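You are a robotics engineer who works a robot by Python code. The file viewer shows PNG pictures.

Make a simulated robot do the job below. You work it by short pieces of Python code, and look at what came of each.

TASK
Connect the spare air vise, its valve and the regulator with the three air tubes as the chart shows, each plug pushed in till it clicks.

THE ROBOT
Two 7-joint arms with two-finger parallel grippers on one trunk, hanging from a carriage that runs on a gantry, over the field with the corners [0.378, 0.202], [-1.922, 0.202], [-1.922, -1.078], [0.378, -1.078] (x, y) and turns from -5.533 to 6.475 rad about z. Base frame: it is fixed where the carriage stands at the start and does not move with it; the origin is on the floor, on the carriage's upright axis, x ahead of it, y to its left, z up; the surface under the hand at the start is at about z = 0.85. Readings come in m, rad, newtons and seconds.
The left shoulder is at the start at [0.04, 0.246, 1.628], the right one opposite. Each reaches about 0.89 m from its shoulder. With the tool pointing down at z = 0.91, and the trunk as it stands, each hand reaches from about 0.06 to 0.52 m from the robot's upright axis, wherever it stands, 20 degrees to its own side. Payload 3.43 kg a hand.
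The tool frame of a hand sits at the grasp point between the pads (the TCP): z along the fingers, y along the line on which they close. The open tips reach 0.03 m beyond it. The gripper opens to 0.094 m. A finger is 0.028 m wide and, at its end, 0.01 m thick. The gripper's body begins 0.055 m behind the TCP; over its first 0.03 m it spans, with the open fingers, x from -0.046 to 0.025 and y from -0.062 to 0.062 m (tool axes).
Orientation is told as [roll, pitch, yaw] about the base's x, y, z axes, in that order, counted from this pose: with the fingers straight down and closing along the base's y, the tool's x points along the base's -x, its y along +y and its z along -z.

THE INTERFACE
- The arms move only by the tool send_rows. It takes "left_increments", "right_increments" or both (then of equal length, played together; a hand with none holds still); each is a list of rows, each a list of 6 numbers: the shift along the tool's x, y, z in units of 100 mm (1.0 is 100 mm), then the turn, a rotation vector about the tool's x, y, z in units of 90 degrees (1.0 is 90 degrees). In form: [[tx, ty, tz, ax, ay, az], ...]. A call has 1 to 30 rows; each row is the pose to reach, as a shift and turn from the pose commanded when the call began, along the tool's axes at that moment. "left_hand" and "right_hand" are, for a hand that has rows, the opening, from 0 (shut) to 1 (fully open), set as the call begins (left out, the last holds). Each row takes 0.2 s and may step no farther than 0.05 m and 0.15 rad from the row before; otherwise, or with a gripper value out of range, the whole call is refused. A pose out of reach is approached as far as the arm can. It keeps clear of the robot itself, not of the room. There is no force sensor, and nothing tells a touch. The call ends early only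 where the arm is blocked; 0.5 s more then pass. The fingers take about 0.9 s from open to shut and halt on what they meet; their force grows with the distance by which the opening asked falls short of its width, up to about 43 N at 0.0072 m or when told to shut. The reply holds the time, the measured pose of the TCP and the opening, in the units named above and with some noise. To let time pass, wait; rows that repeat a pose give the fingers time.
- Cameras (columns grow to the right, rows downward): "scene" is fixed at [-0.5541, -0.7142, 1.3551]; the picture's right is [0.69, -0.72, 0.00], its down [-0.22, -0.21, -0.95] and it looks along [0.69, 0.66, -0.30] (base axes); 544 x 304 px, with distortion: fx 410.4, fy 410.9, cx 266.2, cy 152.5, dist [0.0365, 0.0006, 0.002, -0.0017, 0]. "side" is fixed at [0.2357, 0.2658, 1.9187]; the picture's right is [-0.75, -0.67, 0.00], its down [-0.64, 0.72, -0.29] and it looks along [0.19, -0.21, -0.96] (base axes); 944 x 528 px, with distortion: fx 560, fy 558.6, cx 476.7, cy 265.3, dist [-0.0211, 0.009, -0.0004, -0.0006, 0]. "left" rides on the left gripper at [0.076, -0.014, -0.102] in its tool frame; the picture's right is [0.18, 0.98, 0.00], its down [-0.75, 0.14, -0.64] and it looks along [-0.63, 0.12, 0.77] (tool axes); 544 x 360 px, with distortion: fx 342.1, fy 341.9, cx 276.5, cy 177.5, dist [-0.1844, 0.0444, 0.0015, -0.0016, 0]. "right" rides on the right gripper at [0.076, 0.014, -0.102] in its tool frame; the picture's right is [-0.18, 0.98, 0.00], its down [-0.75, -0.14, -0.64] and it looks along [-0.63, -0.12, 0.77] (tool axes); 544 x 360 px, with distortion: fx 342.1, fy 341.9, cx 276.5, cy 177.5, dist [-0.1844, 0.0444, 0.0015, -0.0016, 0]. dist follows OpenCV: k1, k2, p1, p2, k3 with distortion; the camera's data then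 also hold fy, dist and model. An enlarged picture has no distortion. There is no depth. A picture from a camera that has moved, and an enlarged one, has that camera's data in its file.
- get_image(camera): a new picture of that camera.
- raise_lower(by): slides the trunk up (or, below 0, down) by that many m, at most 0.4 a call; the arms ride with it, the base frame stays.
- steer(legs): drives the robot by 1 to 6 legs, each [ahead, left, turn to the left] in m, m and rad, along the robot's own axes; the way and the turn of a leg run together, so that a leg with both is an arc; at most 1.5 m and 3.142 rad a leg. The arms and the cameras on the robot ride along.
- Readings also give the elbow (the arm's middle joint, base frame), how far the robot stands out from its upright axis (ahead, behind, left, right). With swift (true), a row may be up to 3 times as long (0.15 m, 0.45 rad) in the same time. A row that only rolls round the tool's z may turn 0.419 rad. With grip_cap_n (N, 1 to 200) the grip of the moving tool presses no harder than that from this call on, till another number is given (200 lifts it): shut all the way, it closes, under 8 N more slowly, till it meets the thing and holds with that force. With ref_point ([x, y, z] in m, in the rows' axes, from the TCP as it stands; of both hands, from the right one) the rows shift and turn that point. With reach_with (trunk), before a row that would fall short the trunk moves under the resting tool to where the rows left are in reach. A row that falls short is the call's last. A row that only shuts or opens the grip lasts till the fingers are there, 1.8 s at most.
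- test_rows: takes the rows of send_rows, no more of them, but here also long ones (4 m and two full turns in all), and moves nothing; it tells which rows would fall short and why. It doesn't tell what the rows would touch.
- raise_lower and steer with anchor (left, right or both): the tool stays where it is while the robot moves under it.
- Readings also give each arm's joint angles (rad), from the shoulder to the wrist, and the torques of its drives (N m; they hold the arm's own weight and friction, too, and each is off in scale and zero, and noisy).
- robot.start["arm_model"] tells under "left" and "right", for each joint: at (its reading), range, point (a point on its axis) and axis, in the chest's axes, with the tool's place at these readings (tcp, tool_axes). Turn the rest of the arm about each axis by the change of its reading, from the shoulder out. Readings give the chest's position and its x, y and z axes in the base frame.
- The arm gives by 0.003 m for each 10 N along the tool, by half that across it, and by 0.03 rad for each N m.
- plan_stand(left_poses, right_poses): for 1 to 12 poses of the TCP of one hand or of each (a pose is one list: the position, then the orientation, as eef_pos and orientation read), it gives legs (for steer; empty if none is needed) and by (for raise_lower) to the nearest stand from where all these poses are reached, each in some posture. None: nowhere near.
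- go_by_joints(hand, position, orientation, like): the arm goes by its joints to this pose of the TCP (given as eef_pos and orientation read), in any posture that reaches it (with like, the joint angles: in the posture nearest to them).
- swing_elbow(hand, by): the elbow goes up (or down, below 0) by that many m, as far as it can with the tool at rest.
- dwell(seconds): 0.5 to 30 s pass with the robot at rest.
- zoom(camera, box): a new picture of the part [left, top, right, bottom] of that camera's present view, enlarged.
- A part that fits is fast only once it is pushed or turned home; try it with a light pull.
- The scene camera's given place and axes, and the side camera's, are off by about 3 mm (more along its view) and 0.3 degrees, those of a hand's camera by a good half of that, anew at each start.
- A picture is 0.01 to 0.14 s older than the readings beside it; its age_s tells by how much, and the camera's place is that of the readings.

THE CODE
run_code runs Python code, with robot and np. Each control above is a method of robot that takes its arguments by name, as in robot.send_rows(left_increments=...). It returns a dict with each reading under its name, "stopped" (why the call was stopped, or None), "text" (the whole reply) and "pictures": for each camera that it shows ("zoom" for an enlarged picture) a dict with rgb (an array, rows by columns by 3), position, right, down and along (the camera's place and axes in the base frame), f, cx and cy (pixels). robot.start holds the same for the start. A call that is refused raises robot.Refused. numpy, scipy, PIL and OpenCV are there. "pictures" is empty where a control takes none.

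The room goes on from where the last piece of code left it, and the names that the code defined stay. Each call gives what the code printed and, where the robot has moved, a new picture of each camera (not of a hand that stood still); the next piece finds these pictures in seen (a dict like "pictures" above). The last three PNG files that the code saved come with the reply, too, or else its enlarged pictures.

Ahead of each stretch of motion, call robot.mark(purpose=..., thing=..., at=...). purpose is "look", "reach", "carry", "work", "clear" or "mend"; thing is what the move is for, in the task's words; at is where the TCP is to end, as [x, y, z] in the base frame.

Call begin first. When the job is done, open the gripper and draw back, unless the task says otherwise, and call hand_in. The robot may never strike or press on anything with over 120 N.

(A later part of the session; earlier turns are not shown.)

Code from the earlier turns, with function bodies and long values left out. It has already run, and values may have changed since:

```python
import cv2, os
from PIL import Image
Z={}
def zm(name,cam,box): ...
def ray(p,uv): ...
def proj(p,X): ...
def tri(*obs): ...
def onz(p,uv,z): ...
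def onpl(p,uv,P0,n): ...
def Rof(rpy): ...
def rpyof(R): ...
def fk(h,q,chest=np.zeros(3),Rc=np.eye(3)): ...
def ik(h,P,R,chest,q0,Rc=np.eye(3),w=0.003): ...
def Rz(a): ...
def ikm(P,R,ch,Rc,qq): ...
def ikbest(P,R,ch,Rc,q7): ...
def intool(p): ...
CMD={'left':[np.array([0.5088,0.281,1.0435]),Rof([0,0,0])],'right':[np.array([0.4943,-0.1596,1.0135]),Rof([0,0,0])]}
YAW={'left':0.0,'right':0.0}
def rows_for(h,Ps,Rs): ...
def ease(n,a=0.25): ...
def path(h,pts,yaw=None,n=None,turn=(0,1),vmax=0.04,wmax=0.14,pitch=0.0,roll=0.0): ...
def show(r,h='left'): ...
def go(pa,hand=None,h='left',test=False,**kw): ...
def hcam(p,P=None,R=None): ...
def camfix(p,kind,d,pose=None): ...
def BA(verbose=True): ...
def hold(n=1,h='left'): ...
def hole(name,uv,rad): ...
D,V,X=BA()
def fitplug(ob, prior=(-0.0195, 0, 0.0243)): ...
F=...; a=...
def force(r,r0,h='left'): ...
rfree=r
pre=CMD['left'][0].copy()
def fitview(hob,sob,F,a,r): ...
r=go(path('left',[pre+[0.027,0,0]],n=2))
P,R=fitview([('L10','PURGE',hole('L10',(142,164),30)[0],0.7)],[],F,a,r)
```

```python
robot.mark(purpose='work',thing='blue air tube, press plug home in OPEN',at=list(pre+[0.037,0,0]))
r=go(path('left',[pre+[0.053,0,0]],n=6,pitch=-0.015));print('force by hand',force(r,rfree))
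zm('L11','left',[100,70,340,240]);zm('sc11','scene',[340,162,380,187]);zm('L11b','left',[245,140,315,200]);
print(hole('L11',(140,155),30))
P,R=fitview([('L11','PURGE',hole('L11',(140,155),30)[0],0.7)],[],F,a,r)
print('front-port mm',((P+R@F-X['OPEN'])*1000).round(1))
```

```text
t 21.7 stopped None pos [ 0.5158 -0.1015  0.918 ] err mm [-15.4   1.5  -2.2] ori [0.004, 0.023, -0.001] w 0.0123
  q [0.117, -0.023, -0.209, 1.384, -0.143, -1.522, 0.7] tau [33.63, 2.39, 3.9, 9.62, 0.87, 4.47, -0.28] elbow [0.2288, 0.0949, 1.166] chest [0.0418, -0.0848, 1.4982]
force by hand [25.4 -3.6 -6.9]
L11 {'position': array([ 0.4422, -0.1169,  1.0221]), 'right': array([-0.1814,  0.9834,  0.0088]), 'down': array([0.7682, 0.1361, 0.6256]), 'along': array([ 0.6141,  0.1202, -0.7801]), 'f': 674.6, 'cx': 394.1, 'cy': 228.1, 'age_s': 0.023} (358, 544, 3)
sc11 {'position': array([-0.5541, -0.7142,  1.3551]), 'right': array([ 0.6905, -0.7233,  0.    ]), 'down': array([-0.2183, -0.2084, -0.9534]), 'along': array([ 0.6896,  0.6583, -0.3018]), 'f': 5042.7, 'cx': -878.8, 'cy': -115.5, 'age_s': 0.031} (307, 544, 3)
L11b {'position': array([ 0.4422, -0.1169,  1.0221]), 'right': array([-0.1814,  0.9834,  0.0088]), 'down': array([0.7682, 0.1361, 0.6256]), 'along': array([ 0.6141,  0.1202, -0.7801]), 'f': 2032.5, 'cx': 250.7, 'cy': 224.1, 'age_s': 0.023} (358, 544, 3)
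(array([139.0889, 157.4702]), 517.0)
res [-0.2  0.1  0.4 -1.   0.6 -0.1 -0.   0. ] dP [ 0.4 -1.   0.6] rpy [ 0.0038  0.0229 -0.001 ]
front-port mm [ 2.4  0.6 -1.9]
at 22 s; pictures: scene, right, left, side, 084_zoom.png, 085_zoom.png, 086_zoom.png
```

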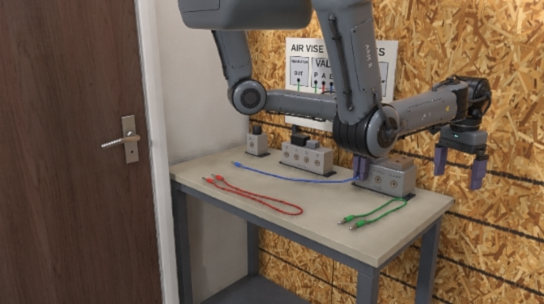

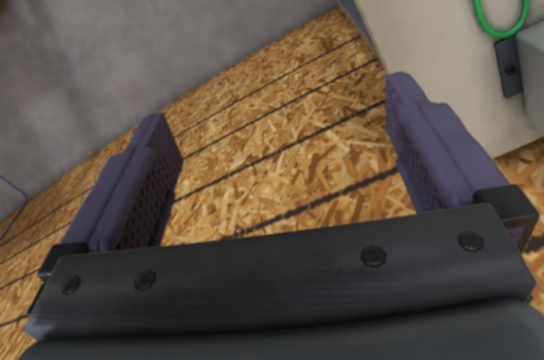

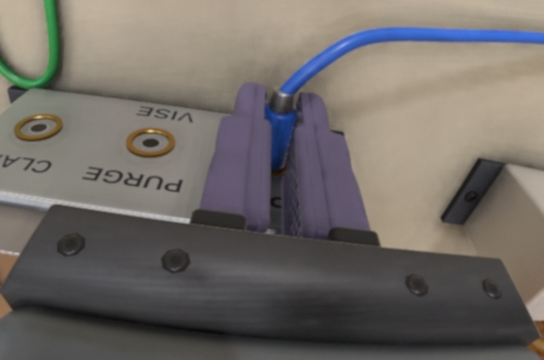

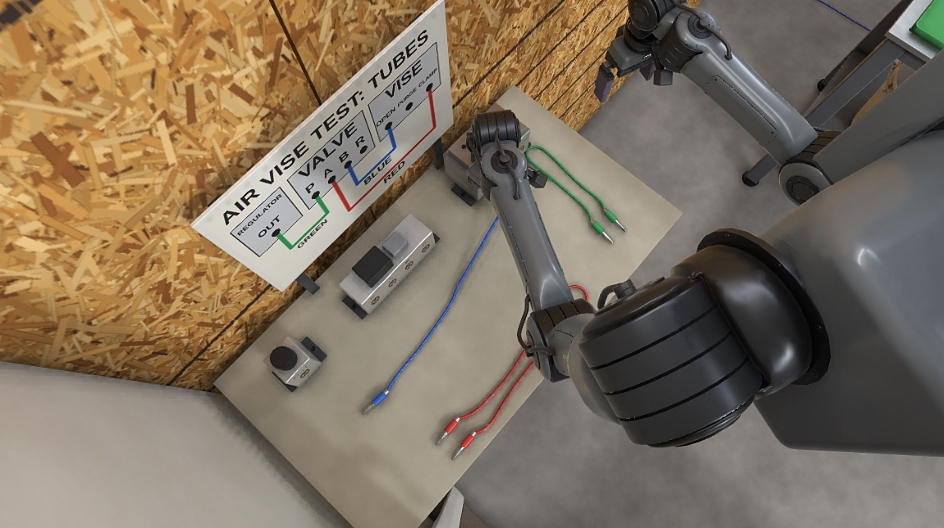

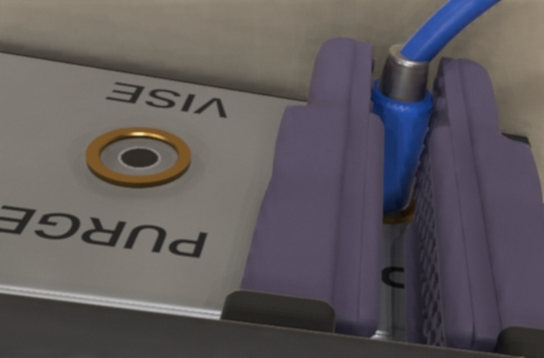

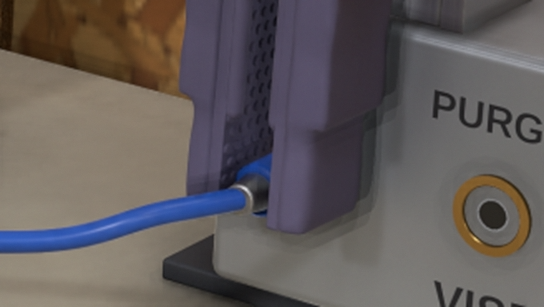

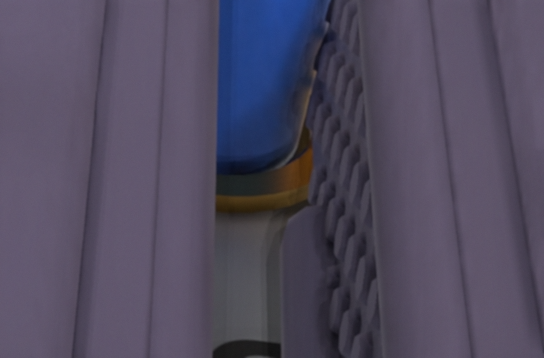

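```python
robot.mark(purpose='work',thing='blue air tube, light pull on the plug in OPEN',at=list(pre+[0.027,0,0]))
r=go(path('left',[pre+[0.027,0,0]],n=5,pitch=0.0));print('force by hand',force(r,rfree))
zm('L12','left',[100,70,340,240]);zm('sc12','scene',[340,162,380,187]);zm('L12b','left',[245,140,315,200]);
for n in ['L7','L8','L9','L10','L11','L12']: print(n,hole(n,(141,163),30))
```

```text
t 23.1 stopped None pos [ 0.5098 -0.1021  0.9188] err mm [ 4.6  0.9 -1.4] ori [-0.001, -0.007, 0.002] w 0.0122
  q [0.075, -0.007, -0.244, 1.433, -0.126, -1.501, 0.719] tau [12.71, -4.91, -1.05, 7.78, -0.62, -1.35, -0.24] elbow [0.2169, 0.1045, 1.16] chest [0.0463, -0.0849, 1.4974]
force by hand [-8.2  0.5  6.9]
L12 {'position': array([ 0.4339, -0.1171,  1.0215]), 'right': array([-0.1855,  0.9827, -0.001 ]), 'down': array([0.7494, 0.1421, 0.6467]), 'along': array([ 0.6356,  0.1192, -0.7628]), 'f': 674.6, 'cx': 394.1, 'cy': 228.1, 'age_s': 0.019} (358, 544, 3)
sc12 {'position': array([-0.5541, -0.7142,  1.3551]), 'right': array([ 0.6905, -0.7233,  0.    ]), 'down': array([-0.2183, -0.2084, -0.9534]), 'along': array([ 0.6896,  0.6583, -0.3018]), 'f': 5042.7, 'cx': -878.8, 'cy': -115.5, 'age_s': 0.027} (307, 544, 3)
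L12b {'position': array([ 0.4339, -0.1171,  1.0215]), 'right': array([-0.1855,  0.9827, -0.001 ]), 'down': array([0.7494, 0.1421, 0.6467]), 'along': array([ 0.6356,  0.1192, -0.7628]), 'f': 2032.5, 'cx': 250.7, 'cy': 224.1, 'age_s': 0.019} (358, 544, 3)
L7 (array([141.9496, 171.4976]), 531.125)
L8 (array([140.5897, 157.532 ]), 513.5)
L9 (array([141.5983, 160.9039]), 520.4375)
L10 (array([141.979 , 167.5291]), 524.25)
L11 (array([139.0976, 157.4725]), 514.75)
L12 (array([142.2569, 169.7827]), 526.625)
at 23 s; pictures: scene, right, left, side, 089_zoom.png, 090_zoom.png, 091_zoom.png
```

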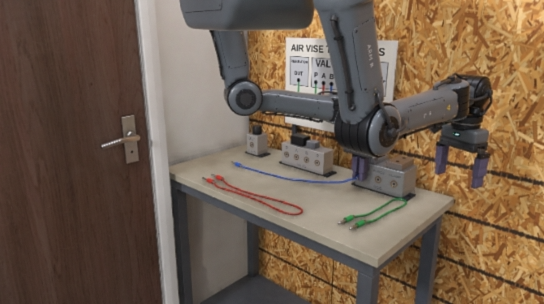

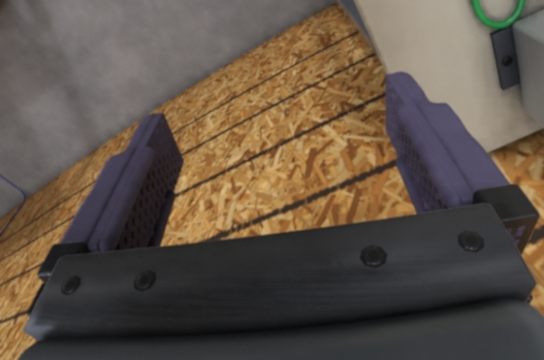

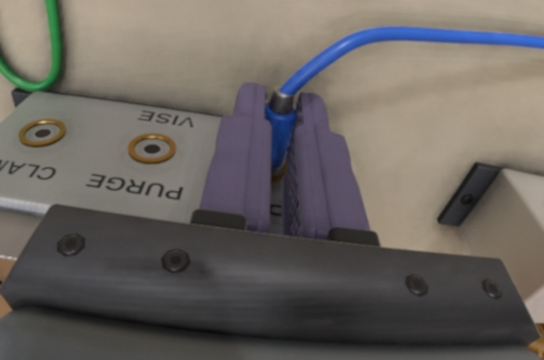

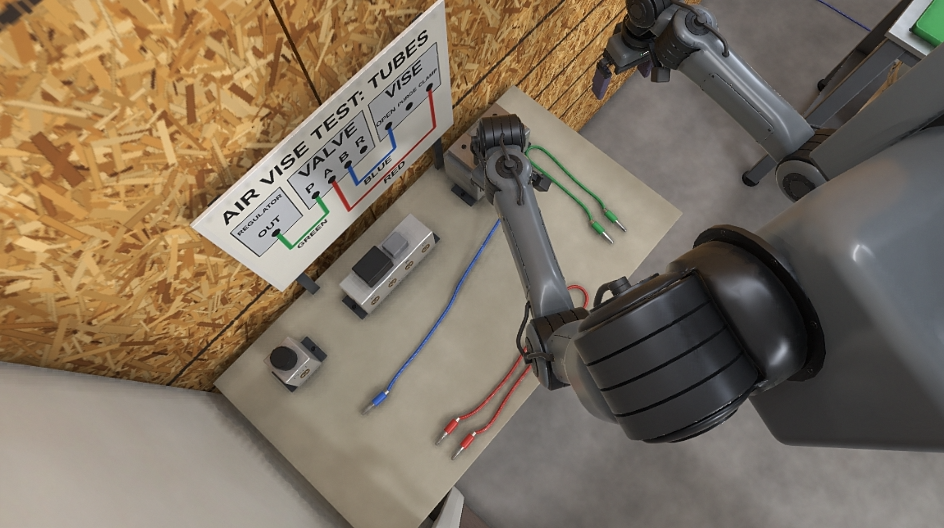

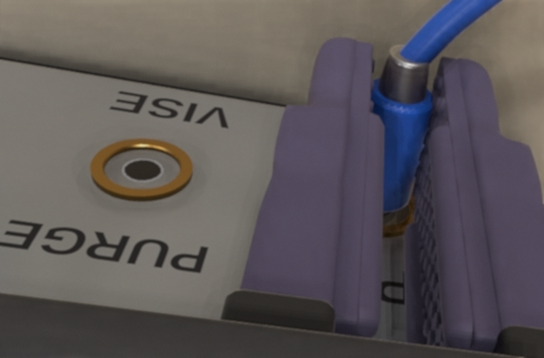

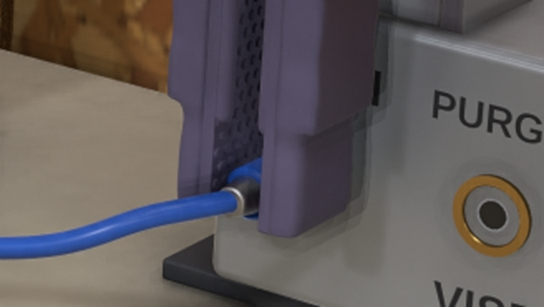

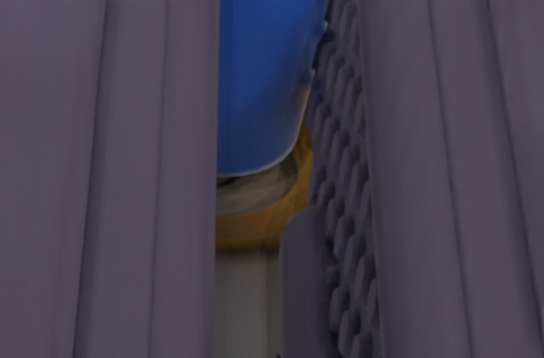

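```python
robot.mark(purpose='work',thing='blue air tube, light pull on the plug in OPEN',at=list(pre+[0.021,0,0]))
r=go(path('left',[pre+[0.021,0,0]],n=3,pitch=0.0));print('force by hand',force(r,rfree))
zm('L13','left',[100,70,340,240]);zm('sc13','scene',[340,162,380,187]);zm('L13b','left',[245,140,315,200]);
for n in ['L13']: print(n,hole(n,(141,180),36))
```

```text
t 23.9 stopped None pos [ 0.5063 -0.1024  0.92  ] err mm [ 7.1  0.6 -0.2] ori [0.001, -0.011, 0.004] w 0.0122
  q [0.065, -0.003, -0.253, 1.447, -0.12, -1.501, 0.724] tau [11.16, -5.11, -1.93, 7.88, -0.64, -1.68, -0.22] elbow [0.2115, 0.1052, 1.1618] chest [0.0465, -0.0848, 1.4975]
force by hand [-10.3   0.7   8. ]
L13 {'position': array([ 0.4307, -0.1168,  1.022 ]), 'right': array([-0.1886,  0.982 , -0.0034]), 'down': array([0.746 , 0.1455, 0.6499]), 'along': array([ 0.6388,  0.1201, -0.76  ]), 'f': 674.6, 'cx': 394.1, 'cy': 228.1, 'age_s': 0.034} (358, 544, 3)
sc13 {'position': array([-0.5541, -0.7142,  1.3551]), 'right': array([ 0.6905, -0.7233,  0.    ]), 'down': array([-0.2183, -0.2084, -0.9534]), 'along': array([ 0.6896,  0.6583, -0.3018]), 'f': 5042.7, 'cx': -878.8, 'cy': -115.5, 'age_s': 0.041} (307, 544, 3)
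L13b {'position': array([ 0.4307, -0.1168,  1.022 ]), 'right': array([-0.1886,  0.982 , -0.0034]), 'down': array([0.746 , 0.1455, 0.6499]), 'along': array([ 0.6388,  0.1201, -0.76  ]), 'f': 2032.5, 'cx': 250.7, 'cy': 224.1, 'age_s': 0.034} (358, 544, 3)
L13 (array([143.7227, 180.0391]), 518.8125)
at 24 s; pictures: scene, left, side, 094_zoom.png, 095_zoom.png, 096_zoom.png
```

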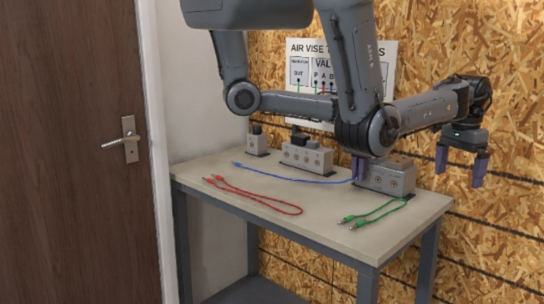

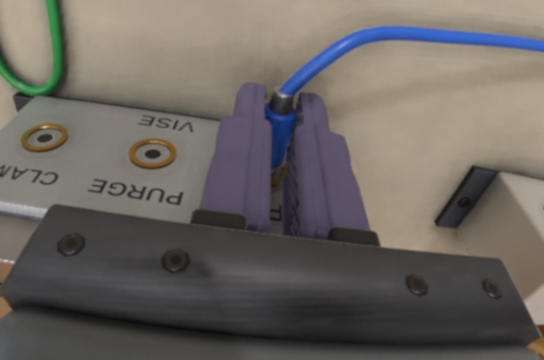

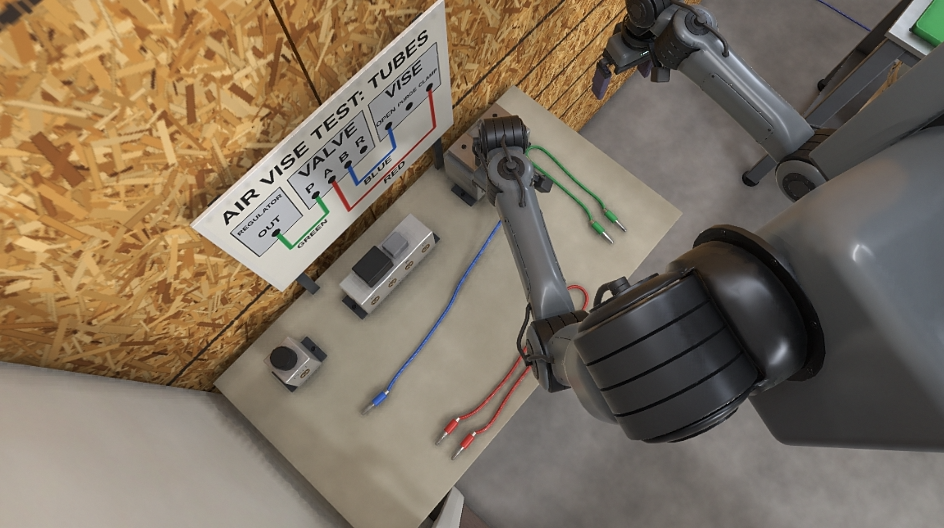

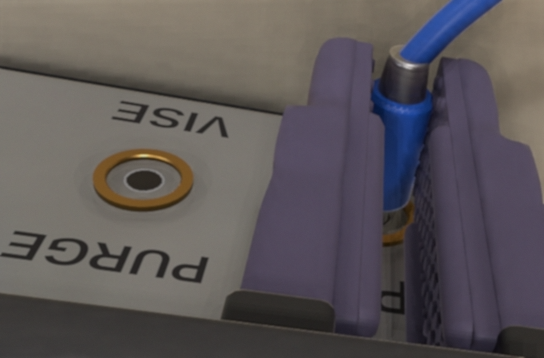

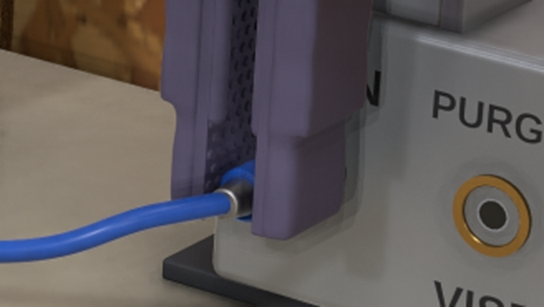

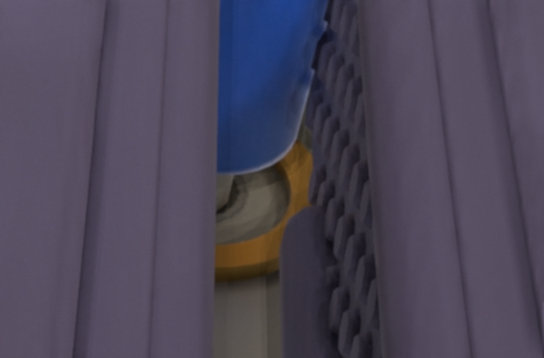

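```python
robot.mark(purpose='mend',thing='blue air tube, draw the freed plug clear of OPEN',at=list(pre))
r=go(path('left',[pre+[0.012,0,0]],n=3,pitch=0.0));print('force by hand',force(r,rfree))
zm('L14','left',[100,70,340,240]);print(hole('L14',(146,208),30))
r=go(path('left',[pre+[-0.001,0,0]],n=4,pitch=0.0));print('force by hand',force(r,rfree))
zm('L15','left',[100,70,340,240]);zm('sc15','scene',[340,162,380,187]);
```

```text
t 24.9 stopped None pos [ 0.4916 -0.1018  0.9199] err mm [ 1.4  1.2 -0.3] ori [0.003, -0.005, 0.005] w 0.0122
  q [0.035, 0.002, -0.272, 1.484, -0.113, -1.513, 0.737] tau [14.55, -3.55, -0.24, 7.14, -0.32, 0.05, -0.39] elbow [0.2046, 0.1115, 1.1603] chest [0.0453, -0.0839, 1.4978]
force by hand [-0.7 -1.6 -0.1]
L14 {'position': array([ 0.4156, -0.1168,  1.0217]), 'right': array([-0.1888,  0.982 ,  0.0025]), 'down': array([0.7493, 0.1424, 0.6468]), 'along': array([ 0.6347,  0.1239, -0.7627]), 'f': 674.6, 'cx': 394.1, 'cy': 228.1, 'age_s': 0.048} (358, 544, 3)
(array([148.4664, 208.1889]), 19.3125)
t 25.9 stopped None pos [ 0.4759 -0.1022  0.9191] err mm [-1.3  0.8 -1.1] ori [0.0, -0.003, 0.0] w 0.0122
  q [-0.002, 0.009, -0.291, 1.525, -0.106, -1.517, 0.747] tau [14.35, -2.3, 0.43, 7.13, -0.05, -0.07, -0.22] elbow [0.1927, 0.1176, 1.159] chest [0.0453, -0.0842, 1.4977]
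force by hand [ 0.3  0.4 -0. ]
L15 {'position': array([ 0.3985, -0.1165,  1.0227]), 'right': array([-0.1857,  0.9827,  0.0008]), 'down': array([0.7523, 0.1416, 0.6434]), 'along': array([ 0.6321,  0.12  , -0.7655]), 'f': 674.6, 'cx': 394.1, 'cy': 228.1, 'age_s': 0.028} (358, 544, 3)
sc15 {'position': array([-0.5541, -0.7142,  1.3551]), 'right': array([ 0.6905, -0.7233,  0.    ]), 'down': array([-0.2183, -0.2084, -0.9534]), 'along': array([ 0.6896,  0.6583, -0.3018]), 'f': 5042.7, 'cx': -878.8, 'cy': -115.5, 'age_s': 0.035} (307, 544, 3)
at 26 s; pictures: scene, left, side, 099_zoom.png, 101_zoom.png, 102_zoom.png
```

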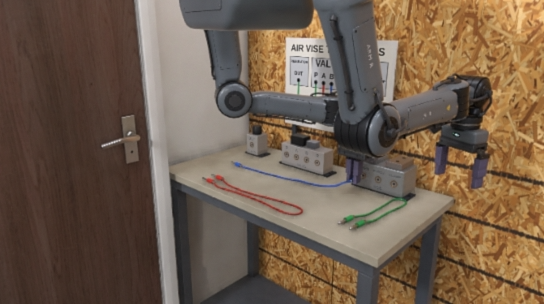

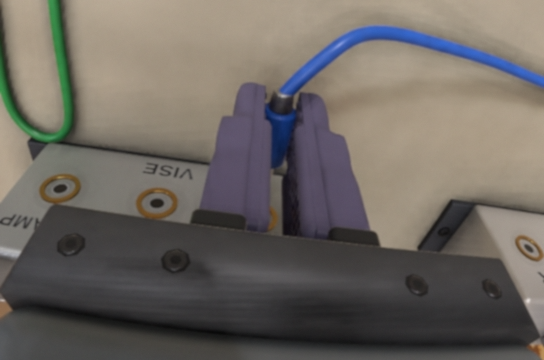

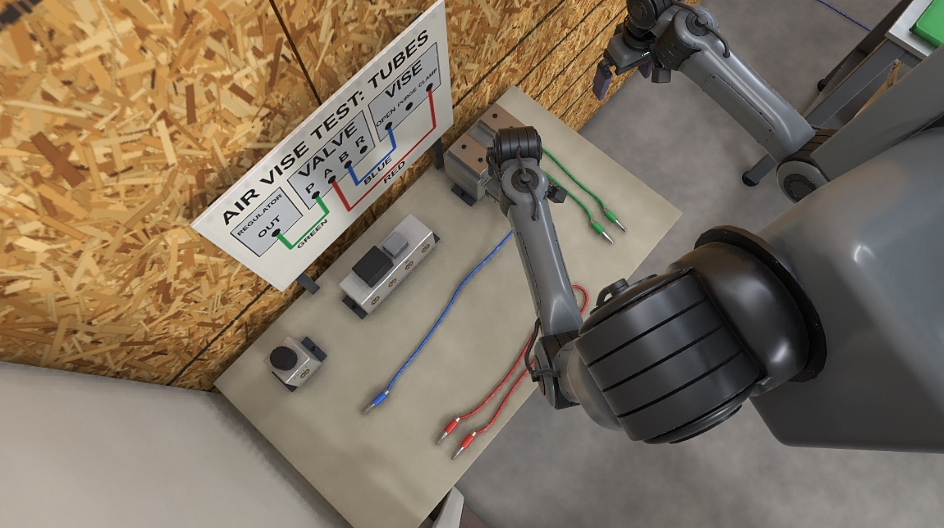

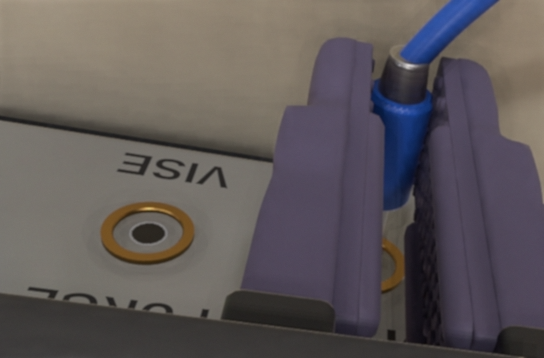

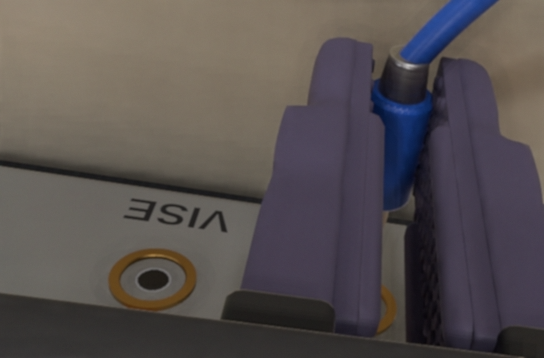

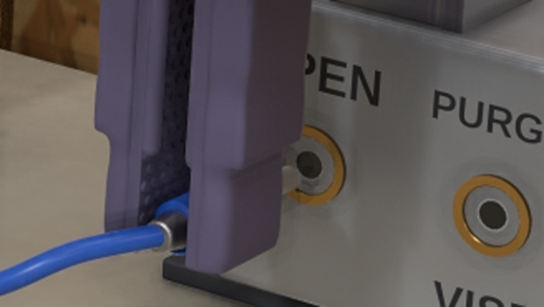

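```python
def side_by_side(items,fn,sc=4):
    ims=[]
    for n,(x0,y0,x1,y1) in items:
        im=cv2.resize(Z[n]['rgb'][y0:y1,x0:x1],None,fx=sc,fy=sc,interpolation=cv2.INTER_CUBIC)
        im=np.clip(255*(im/255.)**0.7,0,255).astype(np.uint8).copy()
        for x in range((x0//10+1)*10,x1,10): cv2.line(im,(int((x-x0+.5)*sc),0),(int((x-x0+.5)*sc),8),(255,255,0),1);(x%20==0) and cv2.putText(im,str(x),(int((x-x0)*sc)-10,20),0,0.35,(255,255,0))
        for y in range((y0//10+1)*10,y1,10): cv2.line(im,(0,int((y-y0+.5)*sc)),(8,int((y-y0+.5)*sc)),(255,255,0),1);(y%20==0) and cv2.putText(im,str(y),(10,int((y-y0)*sc)+5),0,0.35,(255,255,0))
        ims.append(im)
    h=max(i.shape[0] for i in ims);ims=[np.pad(i,((0,h-i.shape[0]),(0,4),(0,0))) for i in ims]
    Image.fromarray(np.hstack(ims)).save(fn)
side_by_side([('sc5',(265,125,355,215)),('sc15',(265,125,355,215))],'tip.png',5)
side_by_side([('sc5',(140,190,230,280)),('sc15',(140,190,230,280))],'nut.png',5)
```

```text
at 26 s; pictures: tip.png, nut.png
```

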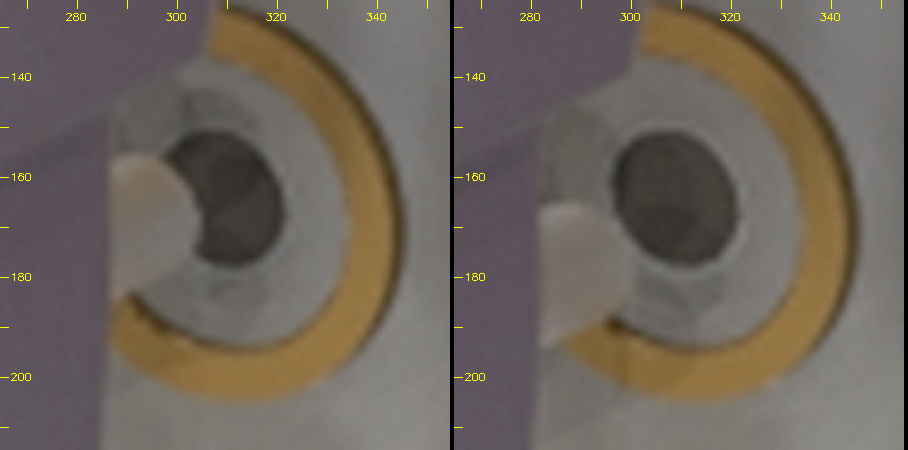

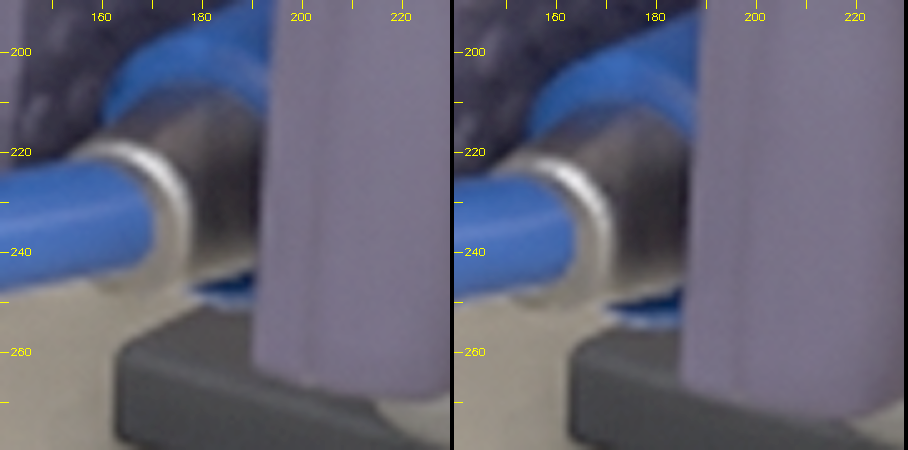

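```python
F=np.array([-0.0187,0.0008,0.0256]);a=np.array([-1,0.004,0.037]);a/=np.linalg.norm(a)
P,R=fitview([('L15','PURGE',hole('L15',(153,279),22)[0],0.7)],[('sc15',0.034,(157.5,236.5),1.5),('sc15',-0.027,(287,179),1.5)],F,a,r)
tip=P+R@(F+0.03*a);print('tip-port mm',((tip-X['OPEN'])*1000).round(1),'axis',R@a,'true-cmd',((P-CMD['left'][0])*1000).round(1))
```

```text
res [ 0.1 -0.3 -0.3  0.3 -0.5  0.6  0.5 -1.   1.   0.1  0.  -0.2] dP [ 0.5 -1.   1. ] rpy [ 0.0002 -0.003  -0.0003]
tip-port mm [-7.6 -0.  -1.6] axis [ 0.9994  0.0037 -0.034 ] true-cmd [-0.8 -0.2 -0. ]
at 26 s; pictures: none, as the robot has not moved
```

```python
def seq(wps,h='left'):
    # wps: (position, roll, pitch, yaw, rows)
    P0=CMD[h][0];e0=np.r_[rpyof(CMD[h][1])[:2],YAW[h]];Ps=[];Rs=[];ys=[]
    for P1_,ro,pi_,ya,n in wps:
        e1=np.array([ro,pi_,ya])
        for i in range(1,n+1):
            t=i/n;Ps.append(P0+(np.array(P1_)-P0)*t);e=e0+(e1-e0)*t;Rs.append(Rof(e));ys.append(e[2])
        P0=np.array(P1_);e0=e1
    return np.array(Ps),Rs,np.array(ys)
pt=-0.035
Rl=Rof([0,pt-0.001,0]);home=X['OPEN']-Rl@F+np.array([0,0.0002,0]);print(home)
robot.mark(purpose='mend',thing='blue air tube, press plug home in OPEN again',at=list(home))
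r=go(seq([(home-[0.034,0,0],0,pt,-0.004,2),(home-[0.022,0,0],0,pt,-0.004,3),(home+[-0.003,0,0.0005],0,pt,-0.004,4)]));print('force by hand',force(r,rfree))
zm('L16','left',[100,70,340,240]);zm('sc16','scene',[340,162,380,187]);zm('L16b','left',[245,140,315,200]);
print(hole('L16',(143,172),30))
```

```text
[ 0.5131 -0.1029  0.9201]
t 28.1 stopped None pos [ 0.5039 -0.1016  0.9183] err mm [-6.2  1.3 -2.3] ori [0.004, -0.021, 0.003] w 0.0122
  q [0.066, 0.009, -0.274, 1.452, -0.108, -1.496, 0.733] tau [24.36, -1.71, 1.81, 8.66, 0.22, 1.89, -0.37] elbow [0.2123, 0.108, 1.1609] chest [0.0441, -0.0844, 1.4976]
force by hand [10.4 -2.6 -1. ]
L16 {'position': array([ 0.4256, -0.117 ,  1.0189]), 'right': array([-0.1894,  0.9819,  0.001 ]), 'down': array([0.7384, 0.1417, 0.6593]), 'along': array([ 0.6473,  0.1256, -0.7519]), 'f': 674.6, 'cx': 394.1, 'cy': 228.1, 'age_s': 0.038} (358, 544, 3)
sc16 {'position': array([-0.5541, -0.7142,  1.3551]), 'right': array([ 0.6905, -0.7233,  0.    ]), 'down': array([-0.2183, -0.2084, -0.9534]), 'along': array([ 0.6896,  0.6583, -0.3018]), 'f': 5042.7, 'cx': -878.8, 'cy': -115.5, 'age_s': 0.046} (307, 544, 3)
L16b {'position': array([ 0.4256, -0.117 ,  1.0189]), 'right': array([-0.1894,  0.9819,  0.001 ]), 'down': array([0.7384, 0.1417, 0.6593]), 'along': array([ 0.6473,  0.1256, -0.7519]), 'f': 2032.5, 'cx': 250.7, 'cy': 224.1, 'age_s': 0.038} (358, 544, 3)
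(array([142.0881, 177.1819]), 1667.125)
at 28 s; pictures: scene, left, side, 105_zoom.png, 106_zoom.png, 107_zoom.png
```

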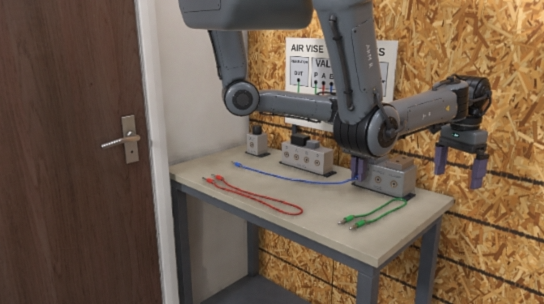

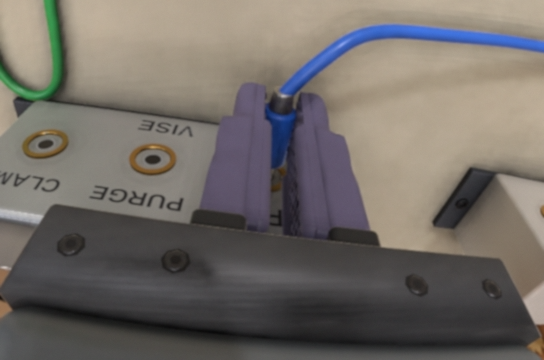

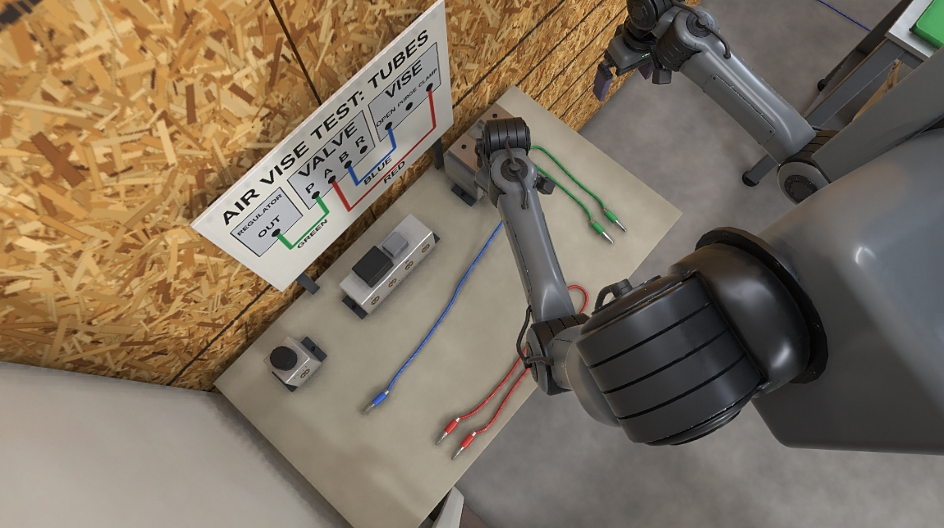

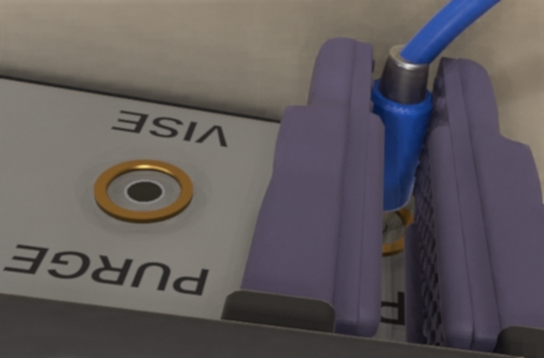

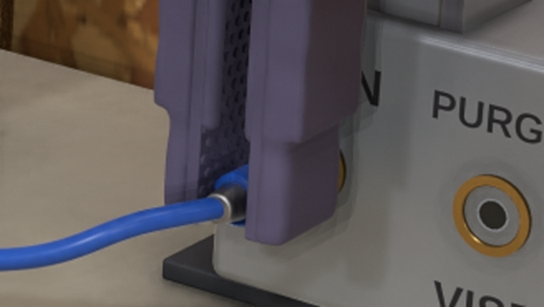

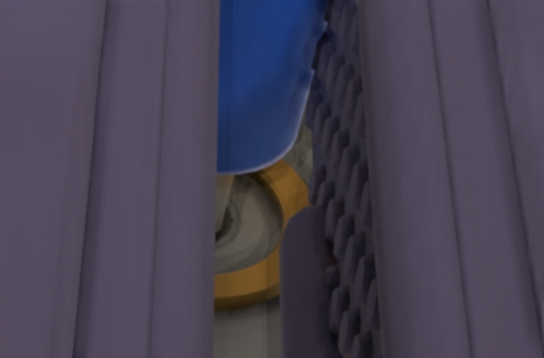

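```python
r=go(seq([(home+[0.002,0,0.001],0,pt-0.003,-0.004,2)]));print('force by hand',force(r,rfree))
zm('L17','left',[100,70,340,240]);zm('sc17','scene',[340,162,380,187]);
r=go(seq([(home+[0.0125,0,0.0025],0,pt-0.012,-0.004,4)]));print('force by hand',force(r,rfree))
zm('L18','left',[100,70,340,240]);zm('sc18','scene',[340,162,380,187]);zm('L18b','left',[245,140,315,200]);
def hole2(n,u,v0,v1,rad=24):
    im=cv2.GaussianBlur(Z[n]['rgb'].astype(np.float32).max(2),(0,0),4)
    v=v0+np.argmin(im[v0:v1,u]);return hole(n,(u,v),rad)
for n in ['L16','L17','L18']: print(n,hole2(n,142,145,205))
```

```text
t 28.7 stopped None pos [ 0.5097 -0.1011  0.9198] err mm [-5.4  1.8 -1.3] ori [0.003, -0.026, 0.0] w 0.0122
  q [0.075, 0.007, -0.264, 1.44, -0.113, -1.491, 0.724] tau [23.48, -0.58, 1.31, 8.52, 0.3, 1.68, -0.21] elbow [0.217, 0.108, 1.1639] chest [0.0444, -0.0847, 1.4976]
force by hand [ 9.7 -1.7 -0.9]
L17 {'position': array([ 0.4312, -0.1169,  1.0197]), 'right': array([-0.1841,  0.9829, -0.0023]), 'down': array([0.7381, 0.1398, 0.6601]), 'along': array([ 0.6492,  0.1198, -0.7512]), 'f': 674.6, 'cx': 394.1, 'cy': 228.1, 'age_s': 0.02} (358, 544, 3)
sc17 {'position': array([-0.5541, -0.7142,  1.3551]), 'right': array([ 0.6905, -0.7233,  0.    ]), 'down': array([-0.2183, -0.2084, -0.9534]), 'along': array([ 0.6896,  0.6583, -0.3018]), 'f': 5042.7, 'cx': -878.8, 'cy': -115.5, 'age_s': 0.027} (307, 544, 3)
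t 29.8 stopped None pos [ 0.5154 -0.1026  0.9193] err mm [-10.2   0.3  -3.3] ori [0.011, -0.027, -0.003] w 0.0122
  q [0.096, 0.009, -0.267, 1.417, -0.113, -1.491, 0.721] tau [31.29, 0.2, 3.3, 9.75, 0.62, 3.34, -0.42] elbow [0.2224, 0.1057, 1.1654] chest [0.0444, -0.0848, 1.4987]
force by hand [18.9 -3.5 -2.3]
L18 {'position': array([ 0.4362, -0.1173,  1.02  ]), 'right': array([-0.1817,  0.9833,  0.0056]), 'down': array([0.7358, 0.1323, 0.6641]), 'along': array([ 0.6523,  0.1248, -0.7477]), 'f': 674.6, 'cx': 394.1, 'cy': 228.1, 'age_s': 0.05} (358, 544, 3)
sc18 {'position': array([-0.5541, -0.7142,  1.3551]), 'right': array([ 0.6905, -0.7233,  0.    ]), 'down': array([-0.2183, -0.2084, -0.9534]), 'along': array([ 0.6896,  0.6583, -0.3018]), 'f': 5042.7, 'cx': -878.8, 'cy': -115.5, 'age_s': 0.024} (307, 544, 3)
L18b {'position': array([ 0.4362, -0.1173,  1.02  ]), 'right': array([-0.1817,  0.9833,  0.0056]), 'down': array([0.7358, 0.1323, 0.6641]), 'along': array([ 0.6523,  0.1248, -0.7477]), 'f': 2032.5, 'cx': 250.7, 'cy': 224.1, 'age_s': 0.05} (358, 544, 3)
L16 (array([144.0516, 191.2775]), 524.4375)
L17 (array([142.5876, 172.3204]), 531.6875)
L18 (array([140.3731, 155.2453]), 546.875)
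at 30 s; pictures: scene, left, side, 113_zoom.png, 114_zoom.png, 115_zoom.png
```

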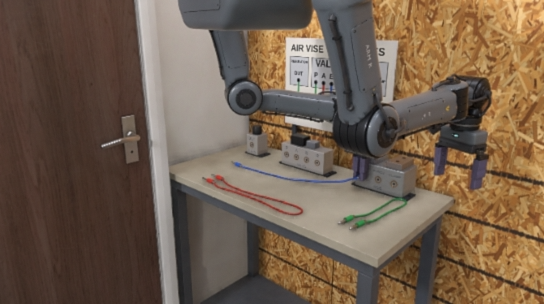

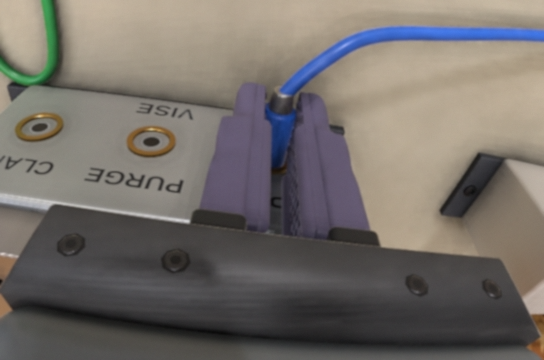

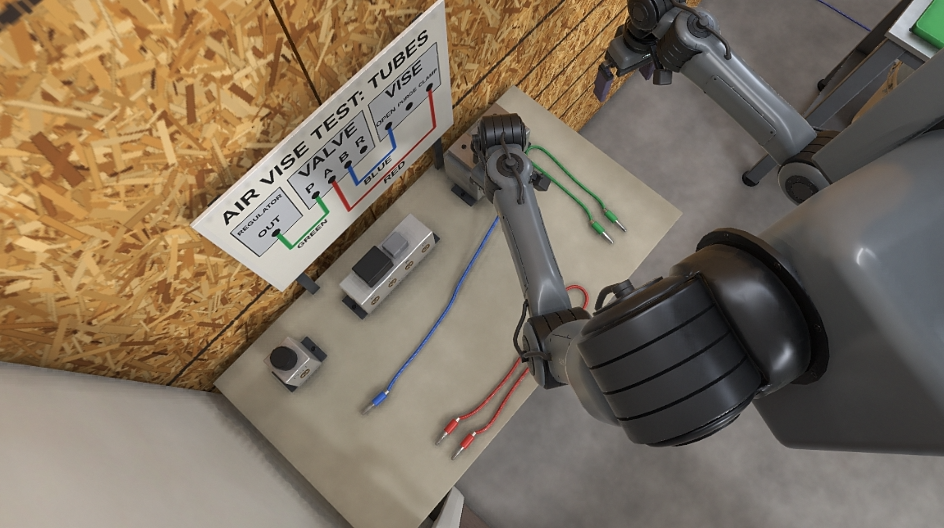

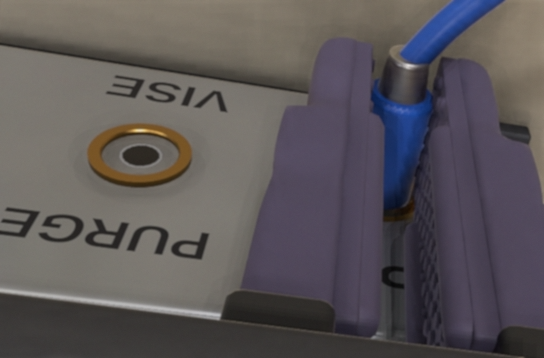

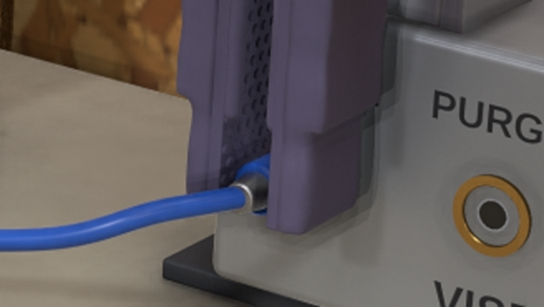

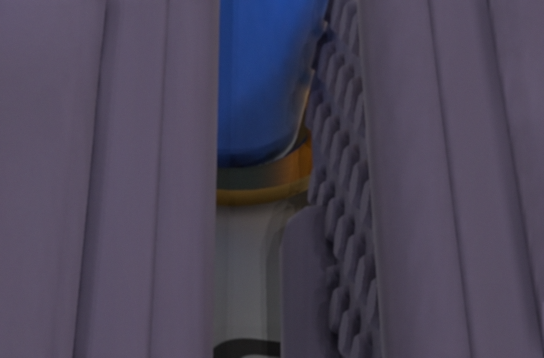

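```python
robot.mark(purpose='work',thing='blue air tube, light pull on the plug in OPEN',at=list(home))
r=go(seq([(home+[-0.0055,0,-0.001],0,pt+0.003,-0.002,5)]));print('force by hand',force(r,rfree))
zm('L19','left',[100,70,340,240]);zm('sc19','scene',[340,162,380,187]);zm('L19b','left',[245,140,315,200]);
print(hole2('L19',142,145,205))
```

```text
t 31.1 stopped None pos [ 0.5149 -0.1025  0.9189] err mm [ 7.3  0.4 -0.2] ori [-0.001, -0.041, 0.001] w 0.0122
  q [0.072, 0.014, -0.272, 1.44, -0.106, -1.473, 0.724] tau [11.72, -3.84, -1.08, 7.05, -0.5, -1.34, -0.28] elbow [0.2159, 0.112, 1.1627] chest [0.0462, -0.0853, 1.4972]
force by hand [-7.6  1.1  4.5]
L19 {'position': array([ 0.4351, -0.1156,  1.0182]), 'right': array([-0.1833,  0.983 , -0.0086]), 'down': array([0.7274, 0.1415, 0.6715]), 'along': array([ 0.6613,  0.1169, -0.741 ]), 'f': 674.6, 'cx': 394.1, 'cy': 228.1, 'age_s': 0.046} (358, 544, 3)
sc19 {'position': array([-0.5541, -0.7142,  1.3551]), 'right': array([ 0.6905, -0.7233,  0.    ]), 'down': array([-0.2183, -0.2084, -0.9534]), 'along': array([ 0.6896,  0.6583, -0.3018]), 'f': 5042.7, 'cx': -878.8, 'cy': -115.5, 'age_s': 0.02} (307, 544, 3)
L19b {'position': array([ 0.4351, -0.1156,  1.0182]), 'right': array([-0.1833,  0.983 , -0.0086]), 'down': array([0.7274, 0.1415, 0.6715]), 'along': array([ 0.6613,  0.1169, -0.741 ]), 'f': 2032.5, 'cx': 250.7, 'cy': 224.1, 'age_s': 0.046} (358, 544, 3)
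(array([141.0735, 153.9353]), 553.5625)
at 31 s; pictures: scene, right, side, 118_zoom.png, 119_zoom.png, 120_zoom.png
```

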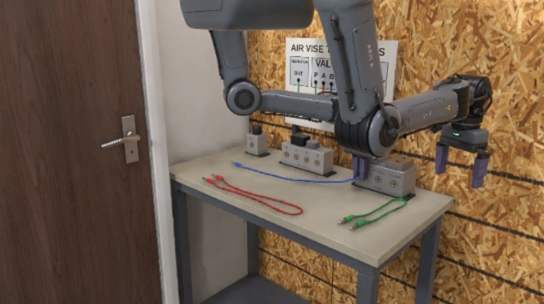

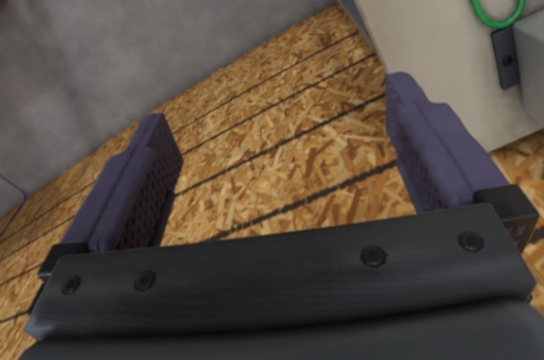

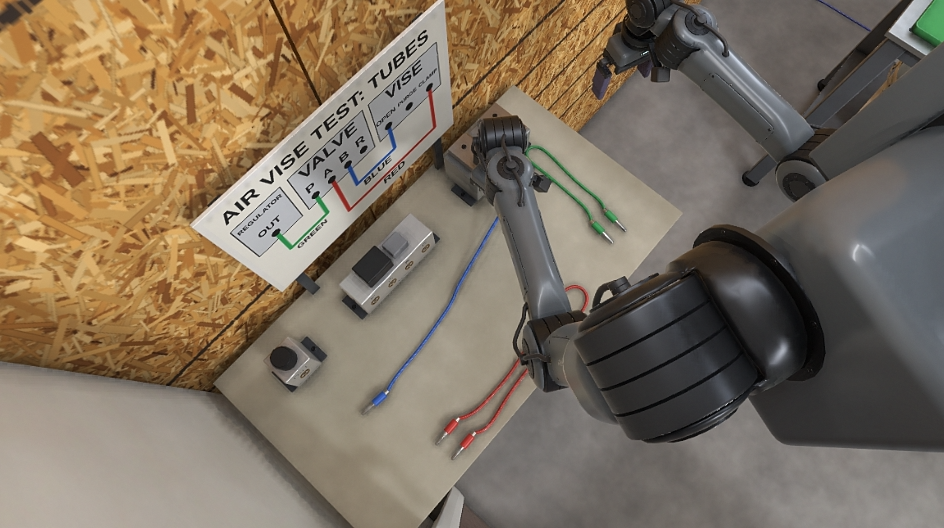

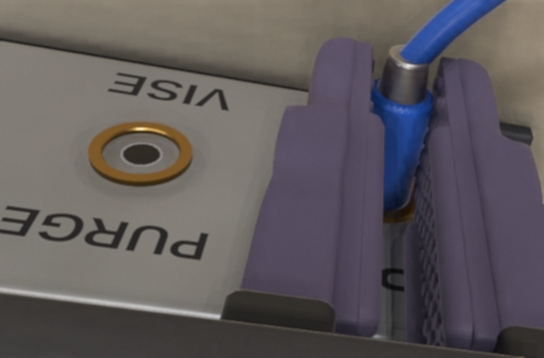

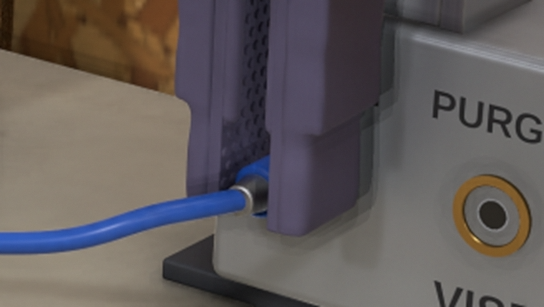

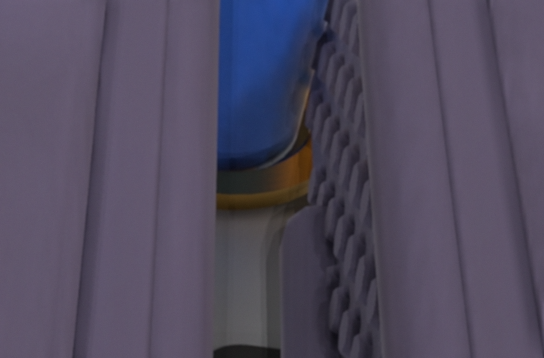

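```python
r=go(seq([(home+[-0.0105,0,-0.0018],0,pt+0.008,-0.002,2)]));print('force by hand',force(r,rfree))
zm('L20','left',[100,70,340,240]);zm('sc20','scene',[340,162,380,187]);zm('L20b','left',[245,140,315,200]);
print(hole2('L20',142,145,205))
```

```text
t 31.8 stopped None pos [ 0.5106 -0.1021  0.9178] err mm [ 8.   0.8 -0.5] ori [-0.003, -0.037, 0.001] w 0.0122
  q [0.061, 0.012, -0.272, 1.45, -0.106, -1.477, 0.724] tau [9.89, -3.38, -1.06, 6.62, -0.4, -1.45, -0.14] elbow [0.2133, 0.1101, 1.1633] chest [0.0461, -0.0853, 1.4973]
force by hand [-7.6  1.8  3.2]
L20 {'position': array([ 0.4302, -0.1151,  1.018 ]), 'right': array([-0.1853,  0.9826, -0.0094]), 'down': array([0.7291, 0.1439, 0.6691]), 'along': array([ 0.6589,  0.1171, -0.7431]), 'f': 674.6, 'cx': 394.1, 'cy': 228.1, 'age_s': 0.028} (358, 544, 3)
sc20 {'position': array([-0.5541, -0.7142,  1.3551]), 'right': array([ 0.6905, -0.7233,  0.    ]), 'down': array([-0.2183, -0.2084, -0.9534]), 'along': array([ 0.6896,  0.6583, -0.3018]), 'f': 5042.7, 'cx': -878.8, 'cy': -115.5, 'age_s': 0.035} (307, 544, 3)
L20b {'position': array([ 0.4302, -0.1151,  1.018 ]), 'right': array([-0.1853,  0.9826, -0.0094]), 'down': array([0.7291, 0.1439, 0.6691]), 'along': array([ 0.6589,  0.1171, -0.7431]), 'f': 2032.5, 'cx': 250.7, 'cy': 224.1, 'age_s': 0.028} (358, 544, 3)
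(array([142.5326, 168.7409]), 540.1875)
at 32 s; pictures: scene, left, side, 123_zoom.png, 124_zoom.png, 125_zoom.png
```

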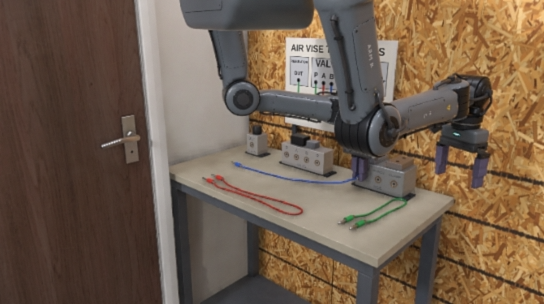

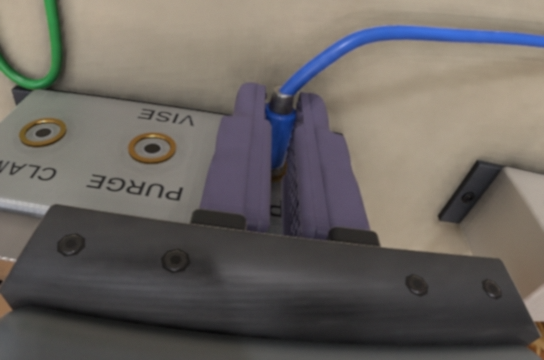

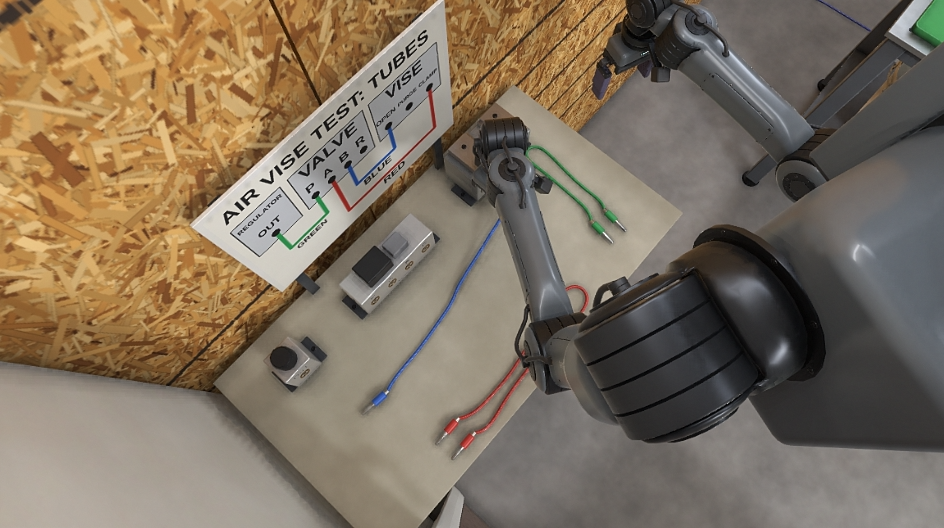

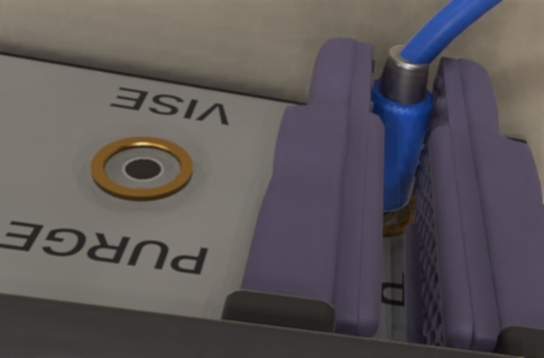

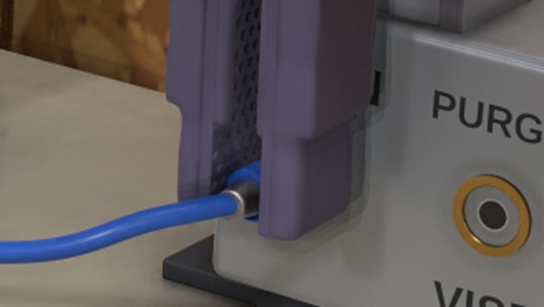

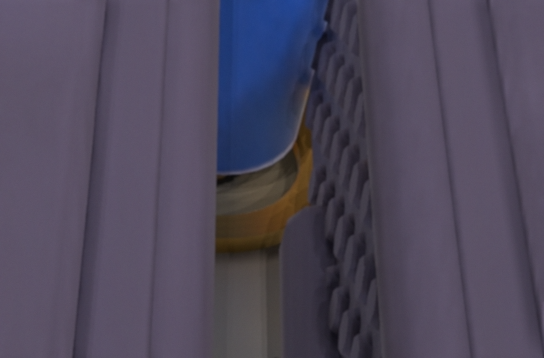

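```python
robot.mark(purpose='work',thing='blue air tube, press plug home in OPEN',at=list(home))
r=go(seq([(home+[0.0125,0,0.0025],0,pt-0.010,-0.004,4),(home+[0.022,0,0.0045],0,pt-0.018,-0.004,3)]));print('force by hand',force(r,rfree))
zm('L21','left',[100,70,340,240]);zm('sc21','scene',[340,162,380,187]);zm('L21b','left',[245,140,315,200]);
print(hole2('L21',142,135,205))
```

```text
t 33.5 stopped None pos [ 0.5155 -0.1019  0.9185] err mm [-19.6   1.   -6.1] ori [0.015, -0.006, -0.006] w 0.0123
  q [0.112, -0.002, -0.25, 1.398, -0.117, -1.504, 0.705] tau [39.94, 1.61, 4.7, 12.04, 0.95, 5.12, -0.41] elbow [0.2293, 0.102, 1.1623] chest [0.0415, -0.0845, 1.499]
force by hand [28.4 -5.  -1.2]
L21 {'position': array([ 0.4393, -0.1171,  1.0204]), 'right': array([-0.1799,  0.9836,  0.0135]), 'down': array([0.7499, 0.1283, 0.649 ]), 'along': array([ 0.6366,  0.1269, -0.7607]), 'f': 674.6, 'cx': 394.1, 'cy': 228.1, 'age_s': 0.04} (358, 544, 3)
sc21 {'position': array([-0.5541, -0.7142,  1.3551]), 'right': array([ 0.6905, -0.7233,  0.    ]), 'down': array([-0.2183, -0.2084, -0.9534]), 'along': array([ 0.6896,  0.6583, -0.3018]), 'f': 5042.7, 'cx': -878.8, 'cy': -115.5, 'age_s': 0.047} (307, 544, 3)
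L21b {'position': array([ 0.4393, -0.1171,  1.0204]), 'right': array([-0.1799,  0.9836,  0.0135]), 'down': array([0.7499, 0.1283, 0.649 ]), 'along': array([ 0.6366,  0.1269, -0.7607]), 'f': 2032.5, 'cx': 250.7, 'cy': 224.1, 'age_s': 0.04} (358, 544, 3)
(array([139.7797, 153.304 ]), 533.9375)
at 34 s; pictures: scene, right, left, side, 128_zoom.png, 129_zoom.png, 130_zoom.png
```

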